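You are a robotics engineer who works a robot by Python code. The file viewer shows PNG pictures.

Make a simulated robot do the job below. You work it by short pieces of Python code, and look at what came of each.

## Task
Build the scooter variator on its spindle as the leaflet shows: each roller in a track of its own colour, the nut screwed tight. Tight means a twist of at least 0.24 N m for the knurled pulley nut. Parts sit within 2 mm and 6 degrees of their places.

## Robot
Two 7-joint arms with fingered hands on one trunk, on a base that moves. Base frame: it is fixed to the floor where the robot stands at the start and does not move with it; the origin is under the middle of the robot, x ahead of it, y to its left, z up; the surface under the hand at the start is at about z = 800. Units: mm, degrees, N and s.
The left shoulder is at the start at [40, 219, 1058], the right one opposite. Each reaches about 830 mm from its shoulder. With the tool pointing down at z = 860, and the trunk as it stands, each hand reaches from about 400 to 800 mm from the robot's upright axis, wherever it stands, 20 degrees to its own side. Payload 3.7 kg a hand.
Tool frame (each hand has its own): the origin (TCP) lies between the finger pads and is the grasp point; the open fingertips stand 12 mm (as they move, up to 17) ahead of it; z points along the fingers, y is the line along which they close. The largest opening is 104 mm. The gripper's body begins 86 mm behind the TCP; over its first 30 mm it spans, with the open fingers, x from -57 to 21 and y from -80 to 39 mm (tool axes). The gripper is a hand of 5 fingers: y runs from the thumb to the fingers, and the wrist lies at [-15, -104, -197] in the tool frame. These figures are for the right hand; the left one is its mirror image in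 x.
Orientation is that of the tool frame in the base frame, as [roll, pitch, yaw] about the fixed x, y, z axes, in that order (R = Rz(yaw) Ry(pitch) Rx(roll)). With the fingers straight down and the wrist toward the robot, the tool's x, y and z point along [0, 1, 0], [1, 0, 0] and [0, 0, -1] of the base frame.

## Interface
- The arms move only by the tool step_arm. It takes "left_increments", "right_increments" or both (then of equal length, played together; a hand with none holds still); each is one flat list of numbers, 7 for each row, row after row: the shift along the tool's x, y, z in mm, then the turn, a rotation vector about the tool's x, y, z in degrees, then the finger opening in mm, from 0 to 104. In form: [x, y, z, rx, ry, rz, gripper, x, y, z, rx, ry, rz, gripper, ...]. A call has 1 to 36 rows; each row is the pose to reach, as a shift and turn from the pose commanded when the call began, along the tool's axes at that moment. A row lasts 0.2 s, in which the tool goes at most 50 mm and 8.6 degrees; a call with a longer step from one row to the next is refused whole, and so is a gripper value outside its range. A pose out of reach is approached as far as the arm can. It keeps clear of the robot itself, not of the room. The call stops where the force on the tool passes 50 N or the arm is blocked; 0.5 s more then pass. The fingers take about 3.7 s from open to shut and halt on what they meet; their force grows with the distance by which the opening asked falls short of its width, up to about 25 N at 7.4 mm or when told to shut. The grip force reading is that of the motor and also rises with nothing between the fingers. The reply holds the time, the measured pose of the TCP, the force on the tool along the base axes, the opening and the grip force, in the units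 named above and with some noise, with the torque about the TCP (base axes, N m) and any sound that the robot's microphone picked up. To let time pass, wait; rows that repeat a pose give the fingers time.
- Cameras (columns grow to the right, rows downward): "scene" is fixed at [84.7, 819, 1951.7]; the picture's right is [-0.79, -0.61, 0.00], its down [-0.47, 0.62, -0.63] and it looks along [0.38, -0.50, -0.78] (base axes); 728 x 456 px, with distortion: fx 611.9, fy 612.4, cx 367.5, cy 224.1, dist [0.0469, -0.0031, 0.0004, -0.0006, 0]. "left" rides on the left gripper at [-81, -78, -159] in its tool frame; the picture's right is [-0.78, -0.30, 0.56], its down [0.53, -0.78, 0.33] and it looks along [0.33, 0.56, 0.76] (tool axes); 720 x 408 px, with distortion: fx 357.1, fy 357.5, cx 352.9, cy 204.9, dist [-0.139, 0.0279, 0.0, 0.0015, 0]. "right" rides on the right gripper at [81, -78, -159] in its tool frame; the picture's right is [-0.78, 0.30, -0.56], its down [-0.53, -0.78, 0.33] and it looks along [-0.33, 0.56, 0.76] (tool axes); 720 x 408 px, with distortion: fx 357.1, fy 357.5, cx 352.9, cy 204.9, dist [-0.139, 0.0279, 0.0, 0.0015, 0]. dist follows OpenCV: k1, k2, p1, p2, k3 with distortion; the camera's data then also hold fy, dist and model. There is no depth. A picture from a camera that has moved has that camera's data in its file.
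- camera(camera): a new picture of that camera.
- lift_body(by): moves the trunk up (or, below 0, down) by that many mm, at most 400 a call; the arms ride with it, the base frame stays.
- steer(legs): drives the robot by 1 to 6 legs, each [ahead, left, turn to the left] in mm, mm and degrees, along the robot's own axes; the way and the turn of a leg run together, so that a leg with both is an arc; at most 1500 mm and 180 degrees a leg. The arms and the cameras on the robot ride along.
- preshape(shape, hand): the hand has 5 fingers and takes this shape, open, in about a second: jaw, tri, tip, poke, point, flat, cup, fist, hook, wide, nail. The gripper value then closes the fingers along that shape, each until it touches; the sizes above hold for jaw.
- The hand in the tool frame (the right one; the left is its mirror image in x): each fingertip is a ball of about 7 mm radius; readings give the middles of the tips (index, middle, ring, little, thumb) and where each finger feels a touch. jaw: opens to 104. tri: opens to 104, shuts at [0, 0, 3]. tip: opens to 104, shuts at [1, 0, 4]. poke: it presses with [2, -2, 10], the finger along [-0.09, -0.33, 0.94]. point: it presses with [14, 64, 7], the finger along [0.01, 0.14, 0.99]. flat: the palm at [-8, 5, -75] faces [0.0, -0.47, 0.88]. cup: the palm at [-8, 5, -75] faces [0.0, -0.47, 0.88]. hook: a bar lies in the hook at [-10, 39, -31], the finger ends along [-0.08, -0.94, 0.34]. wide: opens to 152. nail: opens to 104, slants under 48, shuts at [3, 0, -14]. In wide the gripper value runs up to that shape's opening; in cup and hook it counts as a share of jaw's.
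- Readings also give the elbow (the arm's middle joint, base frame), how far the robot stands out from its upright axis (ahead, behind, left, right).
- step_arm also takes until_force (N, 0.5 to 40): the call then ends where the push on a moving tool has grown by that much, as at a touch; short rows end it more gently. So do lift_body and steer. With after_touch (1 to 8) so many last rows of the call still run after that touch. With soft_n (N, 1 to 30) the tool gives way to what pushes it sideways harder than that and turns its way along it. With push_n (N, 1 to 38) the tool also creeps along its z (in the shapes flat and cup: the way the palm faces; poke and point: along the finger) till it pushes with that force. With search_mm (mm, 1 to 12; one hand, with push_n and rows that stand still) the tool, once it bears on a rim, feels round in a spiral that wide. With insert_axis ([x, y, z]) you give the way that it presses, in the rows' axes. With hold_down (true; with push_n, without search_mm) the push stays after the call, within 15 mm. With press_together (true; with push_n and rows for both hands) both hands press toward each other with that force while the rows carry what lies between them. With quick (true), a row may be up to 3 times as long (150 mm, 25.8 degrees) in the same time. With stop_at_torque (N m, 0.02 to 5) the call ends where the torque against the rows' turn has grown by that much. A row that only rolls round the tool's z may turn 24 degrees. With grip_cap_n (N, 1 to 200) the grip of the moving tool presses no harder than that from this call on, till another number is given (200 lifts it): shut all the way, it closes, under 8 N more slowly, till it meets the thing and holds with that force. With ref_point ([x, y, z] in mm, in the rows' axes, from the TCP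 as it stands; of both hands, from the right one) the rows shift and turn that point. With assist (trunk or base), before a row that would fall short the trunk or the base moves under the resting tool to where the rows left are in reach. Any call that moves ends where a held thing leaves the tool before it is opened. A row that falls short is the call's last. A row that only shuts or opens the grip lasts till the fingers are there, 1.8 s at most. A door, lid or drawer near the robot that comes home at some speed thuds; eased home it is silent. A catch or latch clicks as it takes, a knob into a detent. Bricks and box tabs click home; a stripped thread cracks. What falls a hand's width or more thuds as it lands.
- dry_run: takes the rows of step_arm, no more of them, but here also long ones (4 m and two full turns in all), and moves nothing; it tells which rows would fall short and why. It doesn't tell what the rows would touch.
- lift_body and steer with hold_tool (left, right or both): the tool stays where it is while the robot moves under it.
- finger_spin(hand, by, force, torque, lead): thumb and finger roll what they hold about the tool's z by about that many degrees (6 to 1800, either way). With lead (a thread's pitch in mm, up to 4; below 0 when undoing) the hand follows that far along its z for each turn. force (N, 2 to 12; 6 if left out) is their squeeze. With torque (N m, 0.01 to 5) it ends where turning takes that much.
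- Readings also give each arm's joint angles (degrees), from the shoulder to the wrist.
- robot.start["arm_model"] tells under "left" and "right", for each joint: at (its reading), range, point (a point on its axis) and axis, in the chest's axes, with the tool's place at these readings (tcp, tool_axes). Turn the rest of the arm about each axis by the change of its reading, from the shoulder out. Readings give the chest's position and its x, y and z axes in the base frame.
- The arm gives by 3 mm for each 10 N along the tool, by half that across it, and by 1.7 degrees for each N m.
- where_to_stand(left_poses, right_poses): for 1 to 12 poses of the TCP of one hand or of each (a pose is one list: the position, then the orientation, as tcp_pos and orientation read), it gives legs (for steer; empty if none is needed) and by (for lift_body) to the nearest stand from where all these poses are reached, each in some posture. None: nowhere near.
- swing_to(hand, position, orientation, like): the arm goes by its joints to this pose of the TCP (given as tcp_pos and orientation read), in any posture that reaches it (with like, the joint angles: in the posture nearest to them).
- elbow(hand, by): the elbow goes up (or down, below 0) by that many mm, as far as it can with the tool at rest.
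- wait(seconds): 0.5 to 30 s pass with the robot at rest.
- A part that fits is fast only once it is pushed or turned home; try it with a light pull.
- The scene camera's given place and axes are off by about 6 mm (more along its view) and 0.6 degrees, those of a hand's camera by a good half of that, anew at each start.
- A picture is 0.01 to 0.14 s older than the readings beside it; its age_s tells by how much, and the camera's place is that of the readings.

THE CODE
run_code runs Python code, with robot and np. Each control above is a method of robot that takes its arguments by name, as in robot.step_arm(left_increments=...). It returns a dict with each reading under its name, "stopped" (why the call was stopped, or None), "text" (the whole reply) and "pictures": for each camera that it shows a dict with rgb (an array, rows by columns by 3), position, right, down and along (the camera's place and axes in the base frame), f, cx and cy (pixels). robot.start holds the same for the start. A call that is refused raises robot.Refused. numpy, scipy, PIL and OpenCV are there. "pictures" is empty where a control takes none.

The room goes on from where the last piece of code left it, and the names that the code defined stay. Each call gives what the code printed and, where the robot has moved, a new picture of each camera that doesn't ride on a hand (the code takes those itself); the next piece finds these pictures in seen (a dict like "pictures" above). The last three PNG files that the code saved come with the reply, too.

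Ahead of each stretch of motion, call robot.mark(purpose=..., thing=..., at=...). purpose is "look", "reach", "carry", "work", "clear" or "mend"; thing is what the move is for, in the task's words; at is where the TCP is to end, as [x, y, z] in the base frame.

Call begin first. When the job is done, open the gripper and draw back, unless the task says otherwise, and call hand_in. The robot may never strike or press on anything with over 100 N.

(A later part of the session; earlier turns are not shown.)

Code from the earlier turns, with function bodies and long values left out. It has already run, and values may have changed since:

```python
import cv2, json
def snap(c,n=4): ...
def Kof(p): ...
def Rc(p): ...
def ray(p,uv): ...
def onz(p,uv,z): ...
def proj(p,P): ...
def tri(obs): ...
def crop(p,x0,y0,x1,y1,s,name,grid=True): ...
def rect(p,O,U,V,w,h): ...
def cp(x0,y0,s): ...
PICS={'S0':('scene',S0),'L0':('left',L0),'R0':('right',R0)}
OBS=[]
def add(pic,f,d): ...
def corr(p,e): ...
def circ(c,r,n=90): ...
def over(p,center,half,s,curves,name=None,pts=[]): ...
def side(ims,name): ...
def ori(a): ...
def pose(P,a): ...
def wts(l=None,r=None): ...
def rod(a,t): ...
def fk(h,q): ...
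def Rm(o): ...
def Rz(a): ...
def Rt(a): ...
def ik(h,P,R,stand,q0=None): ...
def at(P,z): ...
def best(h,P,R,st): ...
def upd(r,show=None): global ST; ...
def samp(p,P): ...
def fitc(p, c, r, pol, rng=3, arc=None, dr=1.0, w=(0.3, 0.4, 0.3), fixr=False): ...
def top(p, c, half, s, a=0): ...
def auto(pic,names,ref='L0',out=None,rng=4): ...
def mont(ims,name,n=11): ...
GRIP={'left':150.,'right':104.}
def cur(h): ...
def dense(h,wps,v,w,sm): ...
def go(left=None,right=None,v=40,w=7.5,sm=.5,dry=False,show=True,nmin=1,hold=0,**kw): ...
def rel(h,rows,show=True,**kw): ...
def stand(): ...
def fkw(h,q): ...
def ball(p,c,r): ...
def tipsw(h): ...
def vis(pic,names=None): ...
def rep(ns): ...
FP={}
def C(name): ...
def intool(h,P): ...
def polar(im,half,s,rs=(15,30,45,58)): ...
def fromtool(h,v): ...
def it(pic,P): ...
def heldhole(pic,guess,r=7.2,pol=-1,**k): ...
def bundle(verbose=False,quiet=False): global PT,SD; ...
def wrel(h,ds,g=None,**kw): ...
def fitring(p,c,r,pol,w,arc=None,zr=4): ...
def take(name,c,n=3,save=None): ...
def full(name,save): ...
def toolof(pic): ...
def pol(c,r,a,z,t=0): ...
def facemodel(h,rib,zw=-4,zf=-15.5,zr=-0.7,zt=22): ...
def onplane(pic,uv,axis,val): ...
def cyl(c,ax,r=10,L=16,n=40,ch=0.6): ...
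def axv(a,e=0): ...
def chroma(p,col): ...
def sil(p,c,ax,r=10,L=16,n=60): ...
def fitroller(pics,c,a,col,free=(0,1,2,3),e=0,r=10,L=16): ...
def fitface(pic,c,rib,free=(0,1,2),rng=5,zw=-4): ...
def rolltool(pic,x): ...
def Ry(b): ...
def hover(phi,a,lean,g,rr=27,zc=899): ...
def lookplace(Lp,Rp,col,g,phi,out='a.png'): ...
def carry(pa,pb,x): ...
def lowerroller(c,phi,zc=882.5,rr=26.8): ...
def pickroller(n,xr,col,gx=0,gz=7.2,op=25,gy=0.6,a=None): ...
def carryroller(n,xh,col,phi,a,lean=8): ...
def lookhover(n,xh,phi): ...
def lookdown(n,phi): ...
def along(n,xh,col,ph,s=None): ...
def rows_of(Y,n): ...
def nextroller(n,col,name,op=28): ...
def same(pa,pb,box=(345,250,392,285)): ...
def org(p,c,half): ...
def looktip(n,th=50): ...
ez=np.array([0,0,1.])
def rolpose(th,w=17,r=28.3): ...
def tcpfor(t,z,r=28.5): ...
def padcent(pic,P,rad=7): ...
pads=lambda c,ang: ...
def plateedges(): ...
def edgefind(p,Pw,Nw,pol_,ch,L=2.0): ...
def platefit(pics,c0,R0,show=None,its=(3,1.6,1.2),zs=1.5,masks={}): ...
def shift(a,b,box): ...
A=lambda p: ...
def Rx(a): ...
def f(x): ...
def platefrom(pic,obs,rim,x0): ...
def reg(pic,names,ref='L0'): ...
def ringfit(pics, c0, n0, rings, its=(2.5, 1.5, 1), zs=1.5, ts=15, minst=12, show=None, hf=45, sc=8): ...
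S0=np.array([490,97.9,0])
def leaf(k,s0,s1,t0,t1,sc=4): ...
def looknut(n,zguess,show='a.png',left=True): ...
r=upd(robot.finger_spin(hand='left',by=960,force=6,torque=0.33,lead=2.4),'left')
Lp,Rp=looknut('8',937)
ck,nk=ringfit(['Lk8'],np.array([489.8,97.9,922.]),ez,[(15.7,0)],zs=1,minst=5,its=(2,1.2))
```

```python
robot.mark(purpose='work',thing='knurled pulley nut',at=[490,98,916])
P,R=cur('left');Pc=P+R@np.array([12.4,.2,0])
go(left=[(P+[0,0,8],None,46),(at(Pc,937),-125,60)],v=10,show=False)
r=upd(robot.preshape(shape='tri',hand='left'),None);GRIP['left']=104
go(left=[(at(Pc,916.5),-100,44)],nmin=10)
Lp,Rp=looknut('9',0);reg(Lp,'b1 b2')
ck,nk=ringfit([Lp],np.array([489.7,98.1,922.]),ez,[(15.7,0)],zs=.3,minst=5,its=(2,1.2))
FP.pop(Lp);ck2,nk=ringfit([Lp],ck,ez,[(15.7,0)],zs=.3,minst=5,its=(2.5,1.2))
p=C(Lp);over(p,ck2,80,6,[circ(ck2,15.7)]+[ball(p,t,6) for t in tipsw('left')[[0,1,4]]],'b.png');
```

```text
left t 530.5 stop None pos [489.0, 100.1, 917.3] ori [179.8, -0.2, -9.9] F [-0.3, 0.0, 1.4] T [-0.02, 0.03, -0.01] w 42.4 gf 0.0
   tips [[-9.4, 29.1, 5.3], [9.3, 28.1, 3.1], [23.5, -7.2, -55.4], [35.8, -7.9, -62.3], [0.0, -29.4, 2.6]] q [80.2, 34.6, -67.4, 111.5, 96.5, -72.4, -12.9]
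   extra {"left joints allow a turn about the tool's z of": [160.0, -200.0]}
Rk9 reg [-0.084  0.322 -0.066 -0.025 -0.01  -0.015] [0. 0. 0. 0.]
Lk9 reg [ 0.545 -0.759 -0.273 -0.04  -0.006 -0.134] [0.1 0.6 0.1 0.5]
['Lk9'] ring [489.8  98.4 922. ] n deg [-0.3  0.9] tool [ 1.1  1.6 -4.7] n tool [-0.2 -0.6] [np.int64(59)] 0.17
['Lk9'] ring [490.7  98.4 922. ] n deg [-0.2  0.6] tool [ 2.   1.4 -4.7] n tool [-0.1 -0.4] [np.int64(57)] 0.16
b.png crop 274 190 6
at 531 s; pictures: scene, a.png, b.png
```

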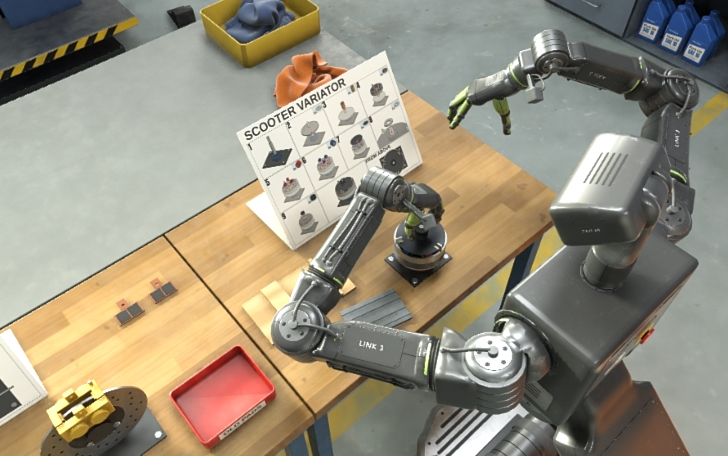

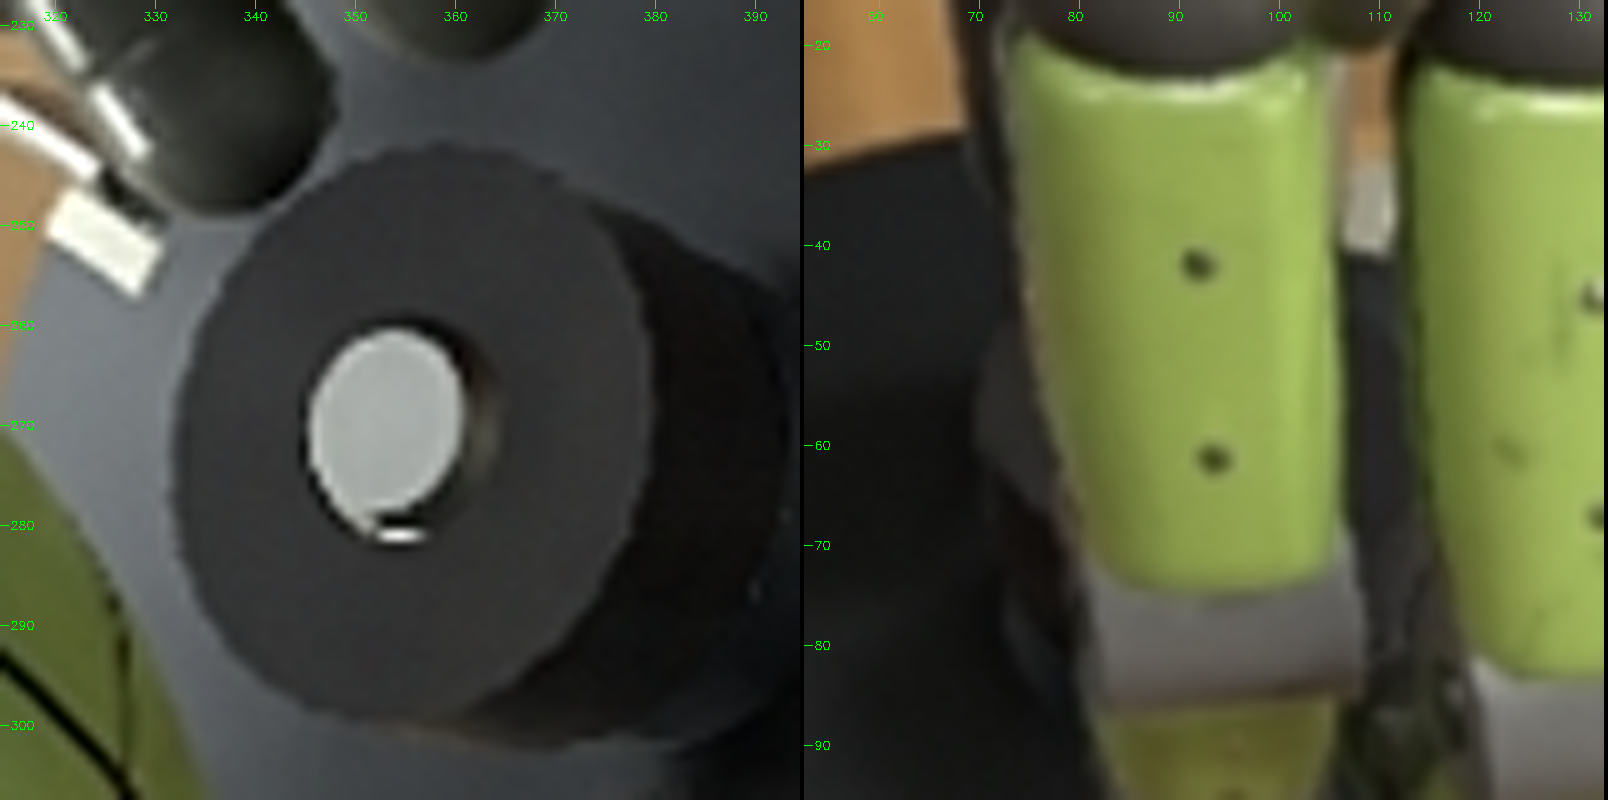

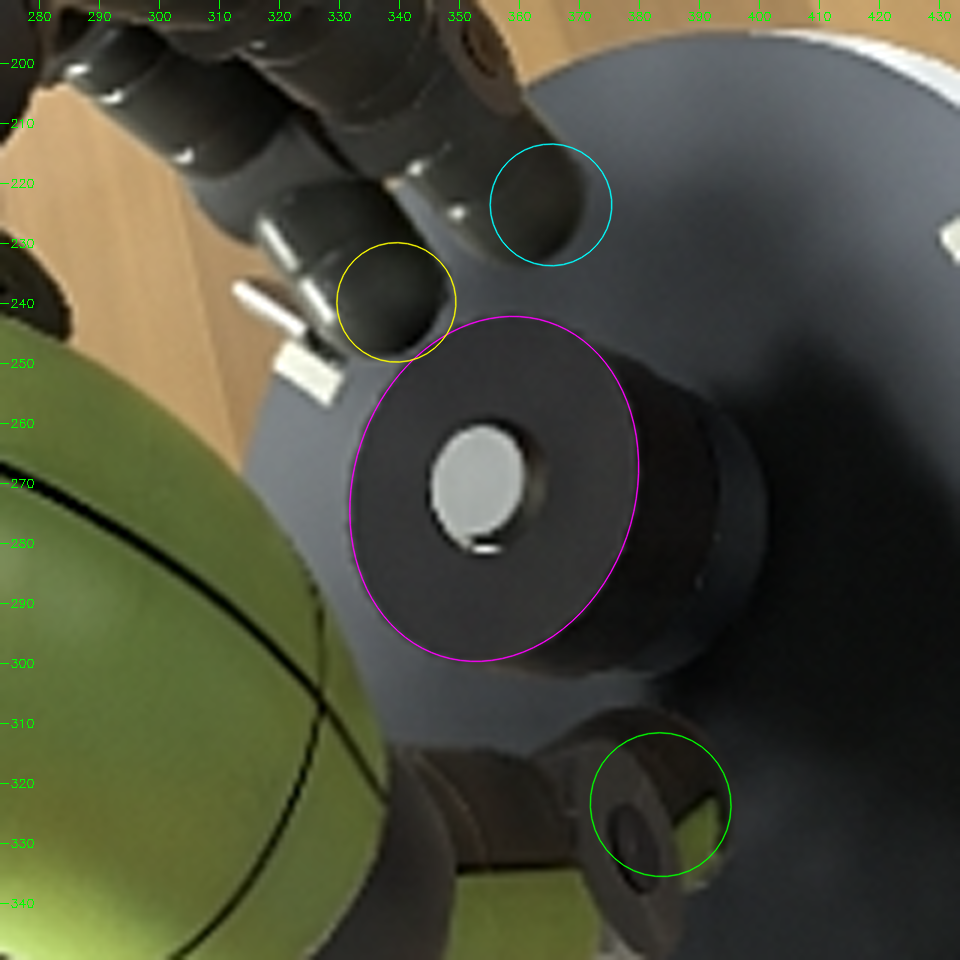

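```python
r=rel('left',[[1.5,1.0,1.5,0,0,0,38]]+[[1.5,1.0,1.5,0,0,0,0]]*7,grip_cap_n=200)
take('Lka','left',2);over(C('Lka'),ck2,80,6,[],'b.png');
```

```text
left t 536.3 stop None pos [489.4, 97.7, 915.8] ori [179.8, -0.2, -9.9] F [-0.7, -1.0, 0.2] T [0.0, 0.0, 0.02] w 19.9 gf 18.3
   tips [[-9.3, 16.5, 4.1], [9.7, 16.3, 4.3], [25.4, -4.7, -65.9], [37.1, -4.1, -71.2], [-0.1, -20.7, 3.1]] q [79.9, 34.4, -67.5, 111.3, 96.3, -72.2, -13.1]
   extra {'left_mean force': [0.34, -1.52, 0.41], 'left_touch': [[-6.6, 13.4, 3.4], [7.3, 13.3, 4.6], None, None, [-0.1, -16.0, 2.8]], 'right_mean force': [0.01, -0.19, 0.15], "left joints allow a turn about the tool's z of": [160.0, -200.0]}
b.png crop 275 191 6
at 537 s; pictures: scene, b.png
```

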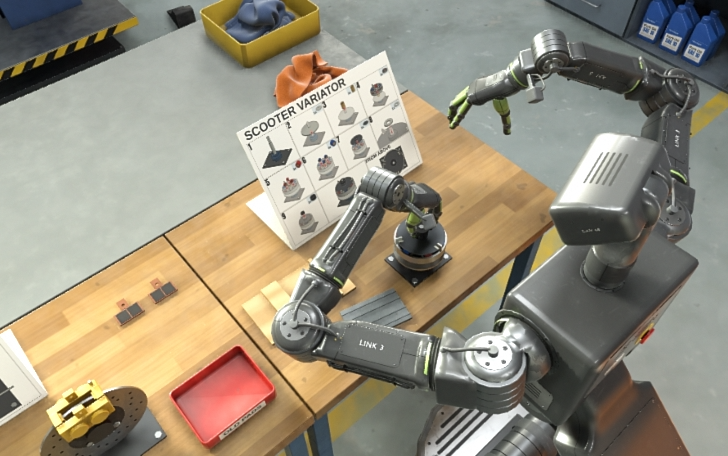

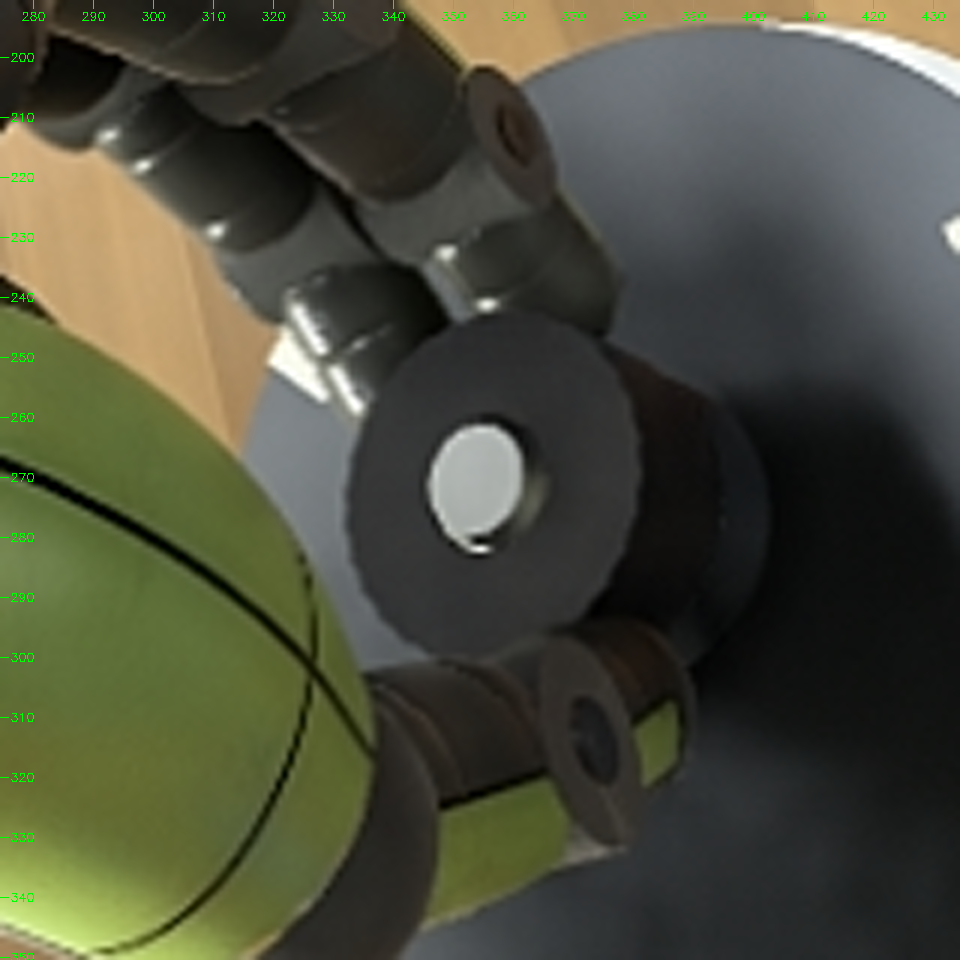

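```python
r=rel('left',[[0,0,0,0,0,a,0] for a in np.arange(2.5,40.1,2.5)],stop_at_torque=0.33)
take('Lkb','left',2);over(C('Lkb'),ck2,80,6,[],'b.png');
```

```text
left t 542.6 stop stopped in row 11 (left hand): the torque grew by the amount asked; the commanded pose is now the measured one pos [490.2, 97.5, 915.6] ori [179.4, -0.1, -33.1] F [-1.2, 1.0, 0.5] T [0.01, 0.01, 0.39] w 19.5 gf 24.9
   tips [[-9.3, 16.5, 4.1], [8.5, 15.7, 4.0], [25.4, -4.7, -65.9], [37.1, -4.1, -71.2], [-2.2, -20.8, 3.0]] q [78.5, 28.7, -65.1, 100.5, 107.8, -81.9, -40.1]
   extra {'left_touch': [[-7.4, 12.4, 3.5], [6.3, 13.4, 3.9], None, None, [-1.1, -16.6, 3.4]], "left joints allow a turn about the tool's z of": [140.0, -230.0], 'stopped in row 11 (left hand)': 'the torque grew by the amount asked; the commanded pose is now the measured one'}
b.png crop 274 191 6
at 543 s; pictures: scene, b.png
```

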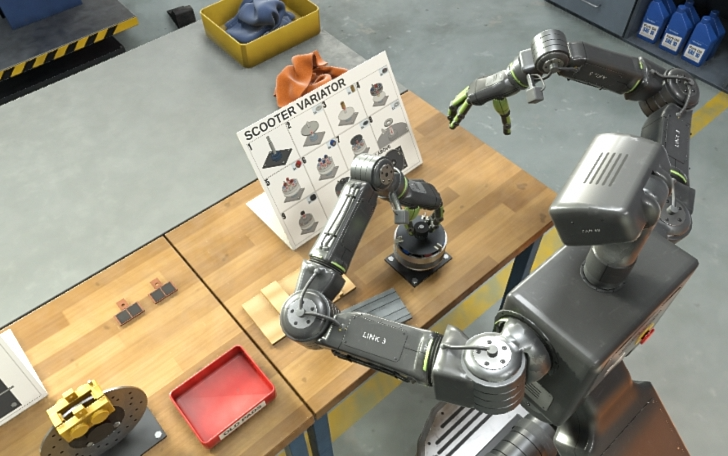

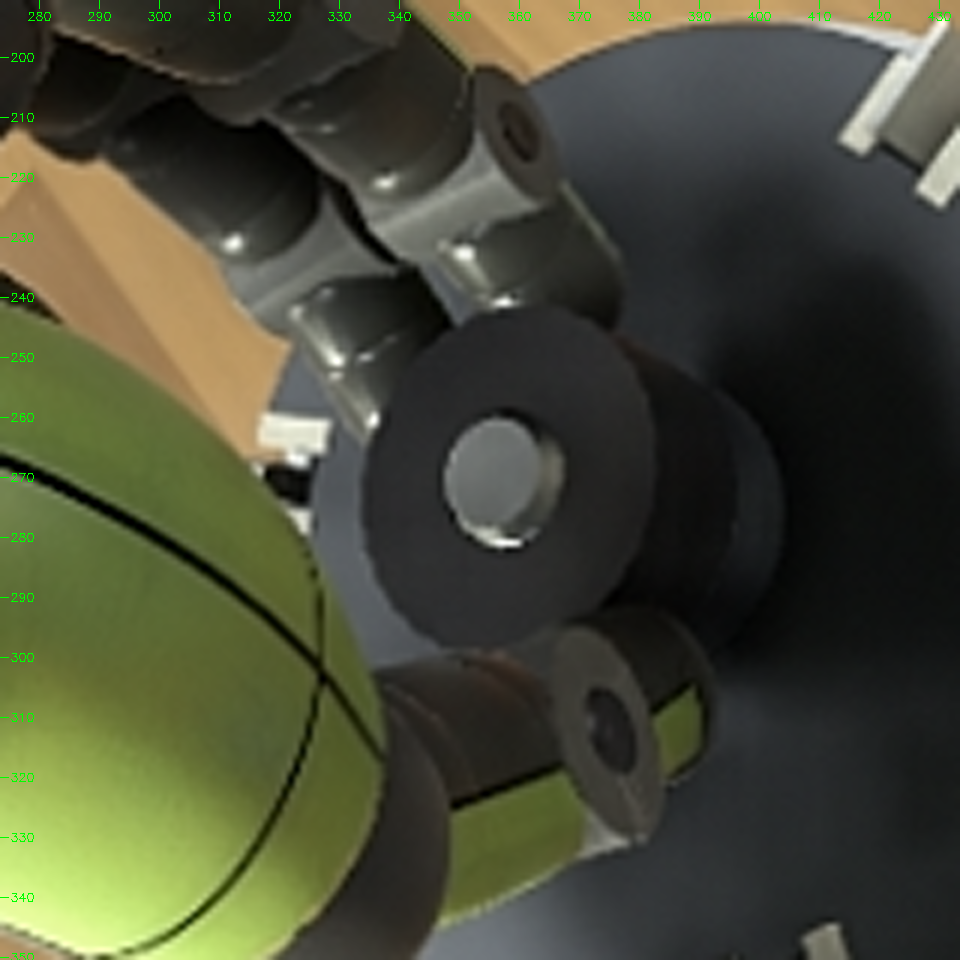

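```python
print([l for l in r['text'].split('\n') if 'sound' in l.lower() or 'heard' in l.lower() or 'crack' in l.lower()])
robot.mark(purpose='clear',thing='knurled pulley nut',at=[490,200,1010])
P,R=cur('left')
r=rel('left',[[0,0,0,0,0,0,48]],show=False)
r=go(left=[(P+[0,0,45],None,60),(np.array([490,200,1010.]),None,75)],v=35)
take('Le','left',3);take('Re','right',3);take('Se','scene',3)
reg('Le','b1 b2');reg('Re','b3 b4','R12')
ce,Re_=platefit(['Le','Re'],np.array([489.7,98,906.5]),Rz(-5),None,its=(3,2,1.4),zs=4)
ck,nk=ringfit(['Le','Re'],np.array([489.7,98.1,922.]),ez,[(15.7,0)],zs=5,minst=4,its=(2,1.2))
side([over(C('Le'),at(S0,880),80,5,[]),over(C('Re'),at(S0,870),100,4,[])],'a.png')
side([cv2.resize(PICS[k][1]['rgb'],None,fx=1.1,fy=1.1,interpolation=cv2.INTER_CUBIC) for k in('S0','Se')],'b.png')
```

```text
[]
left t 546.7 stop None pos [489.6, 200.7, 1011.5] ori [179.3, -0.2, -33.7] F [0.1, 0.3, 0.7] T [-0.02, 0.0, 0.03] w 74.6 gf 0.1
   tips [[-9.6, 44.1, 3.5], [8.0, 45.3, 4.7], [25.2, -6.1, -54.9], [36.6, -7.7, -62.6], [-0.4, -44.4, 2.7]] q [85.9, 41.6, -55.5, 103.3, 122.4, -94.5, -40.8]
   extra {"left joints allow a turn about the tool's z of": [130.0, -240.0]}
Le reg [-0.541 -0.32   0.017  0.015 -0.051 -0.026] [0.1 0.2 0.1 0.2]
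Re reg [ 0.088  0.692 -0.119 -0.058  0.002 -0.026] [0.1 0.1 0.1 0. ]
['Le', 'Re'] plate [489.4  97.3 907.1] tilt(n xy deg) [0.1 0.6] slot 53.5 n [np.int64(120), np.int64(110)] med 0.28 tool [ 56.9  84.8 105.6]
['Le', 'Re'] ring [489.6  97.8 922. ] n deg [-0.6  0.5] tool [56.8 84.5 90.7] n tool [-0.6  0.7] [np.int64(56), np.int64(35)] 0.18
at 548 s; pictures: scene, a.png, b.png
```

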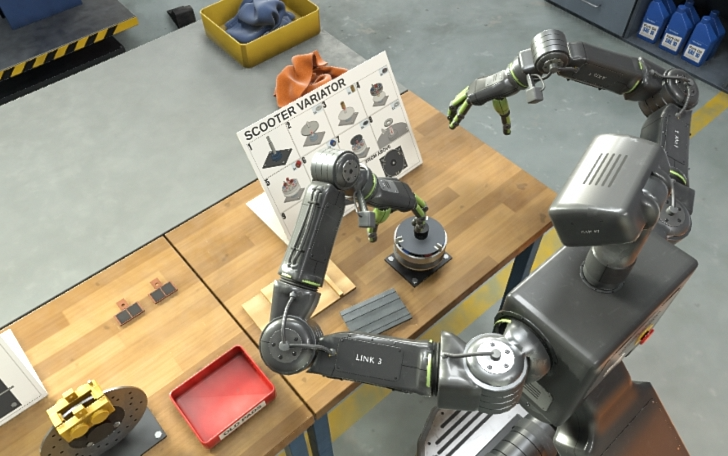

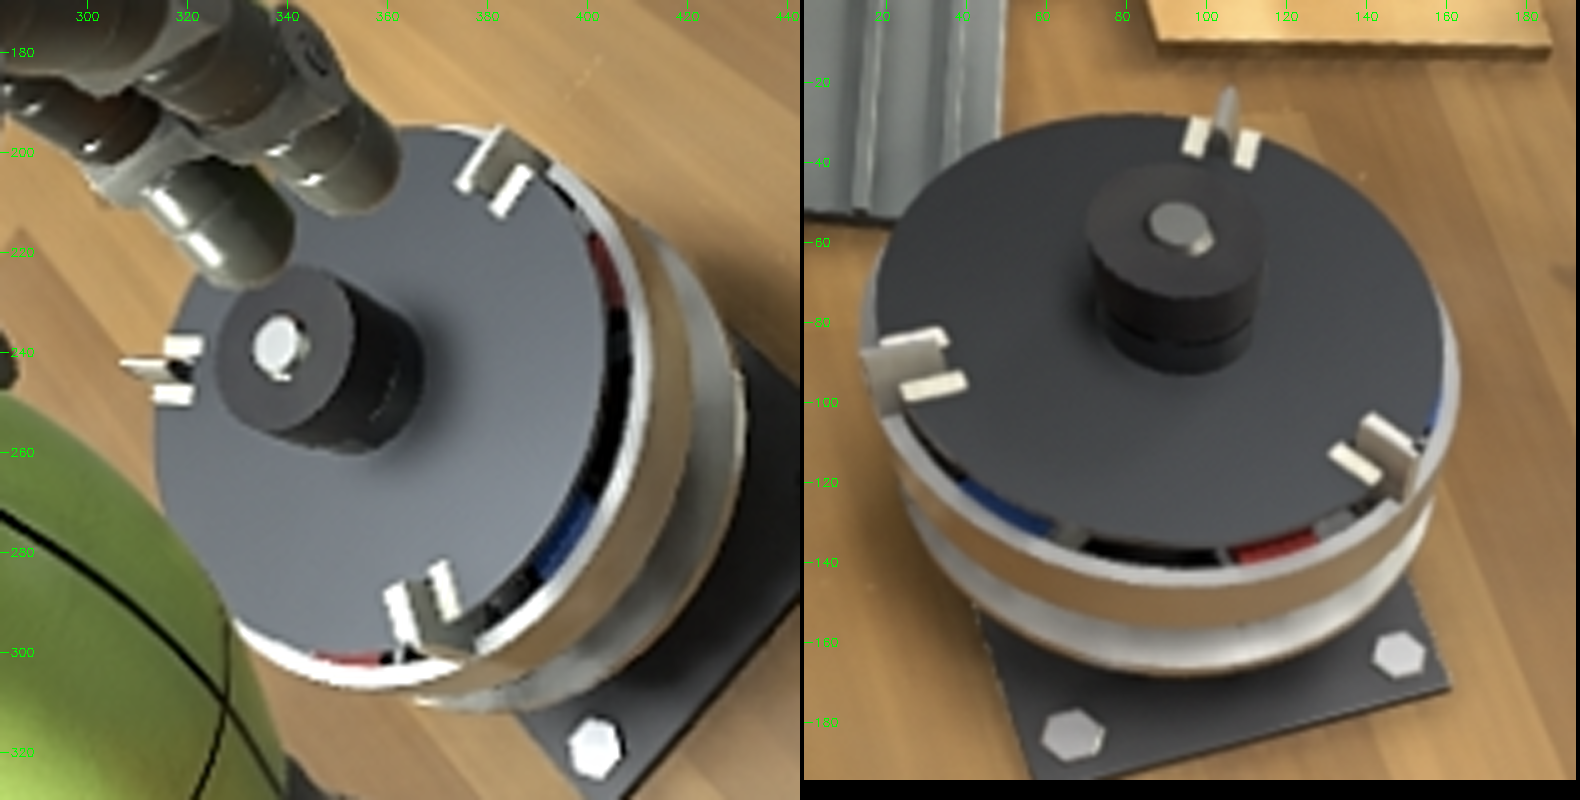

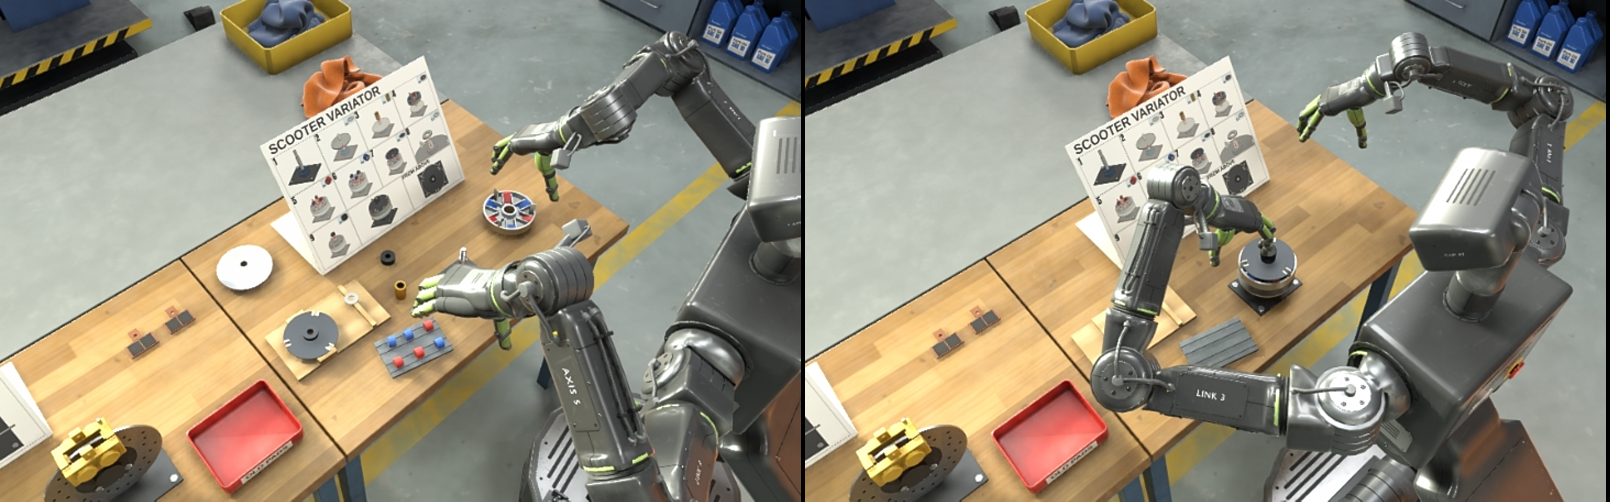

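Request:
hand_in()

```text
Handed in.
```

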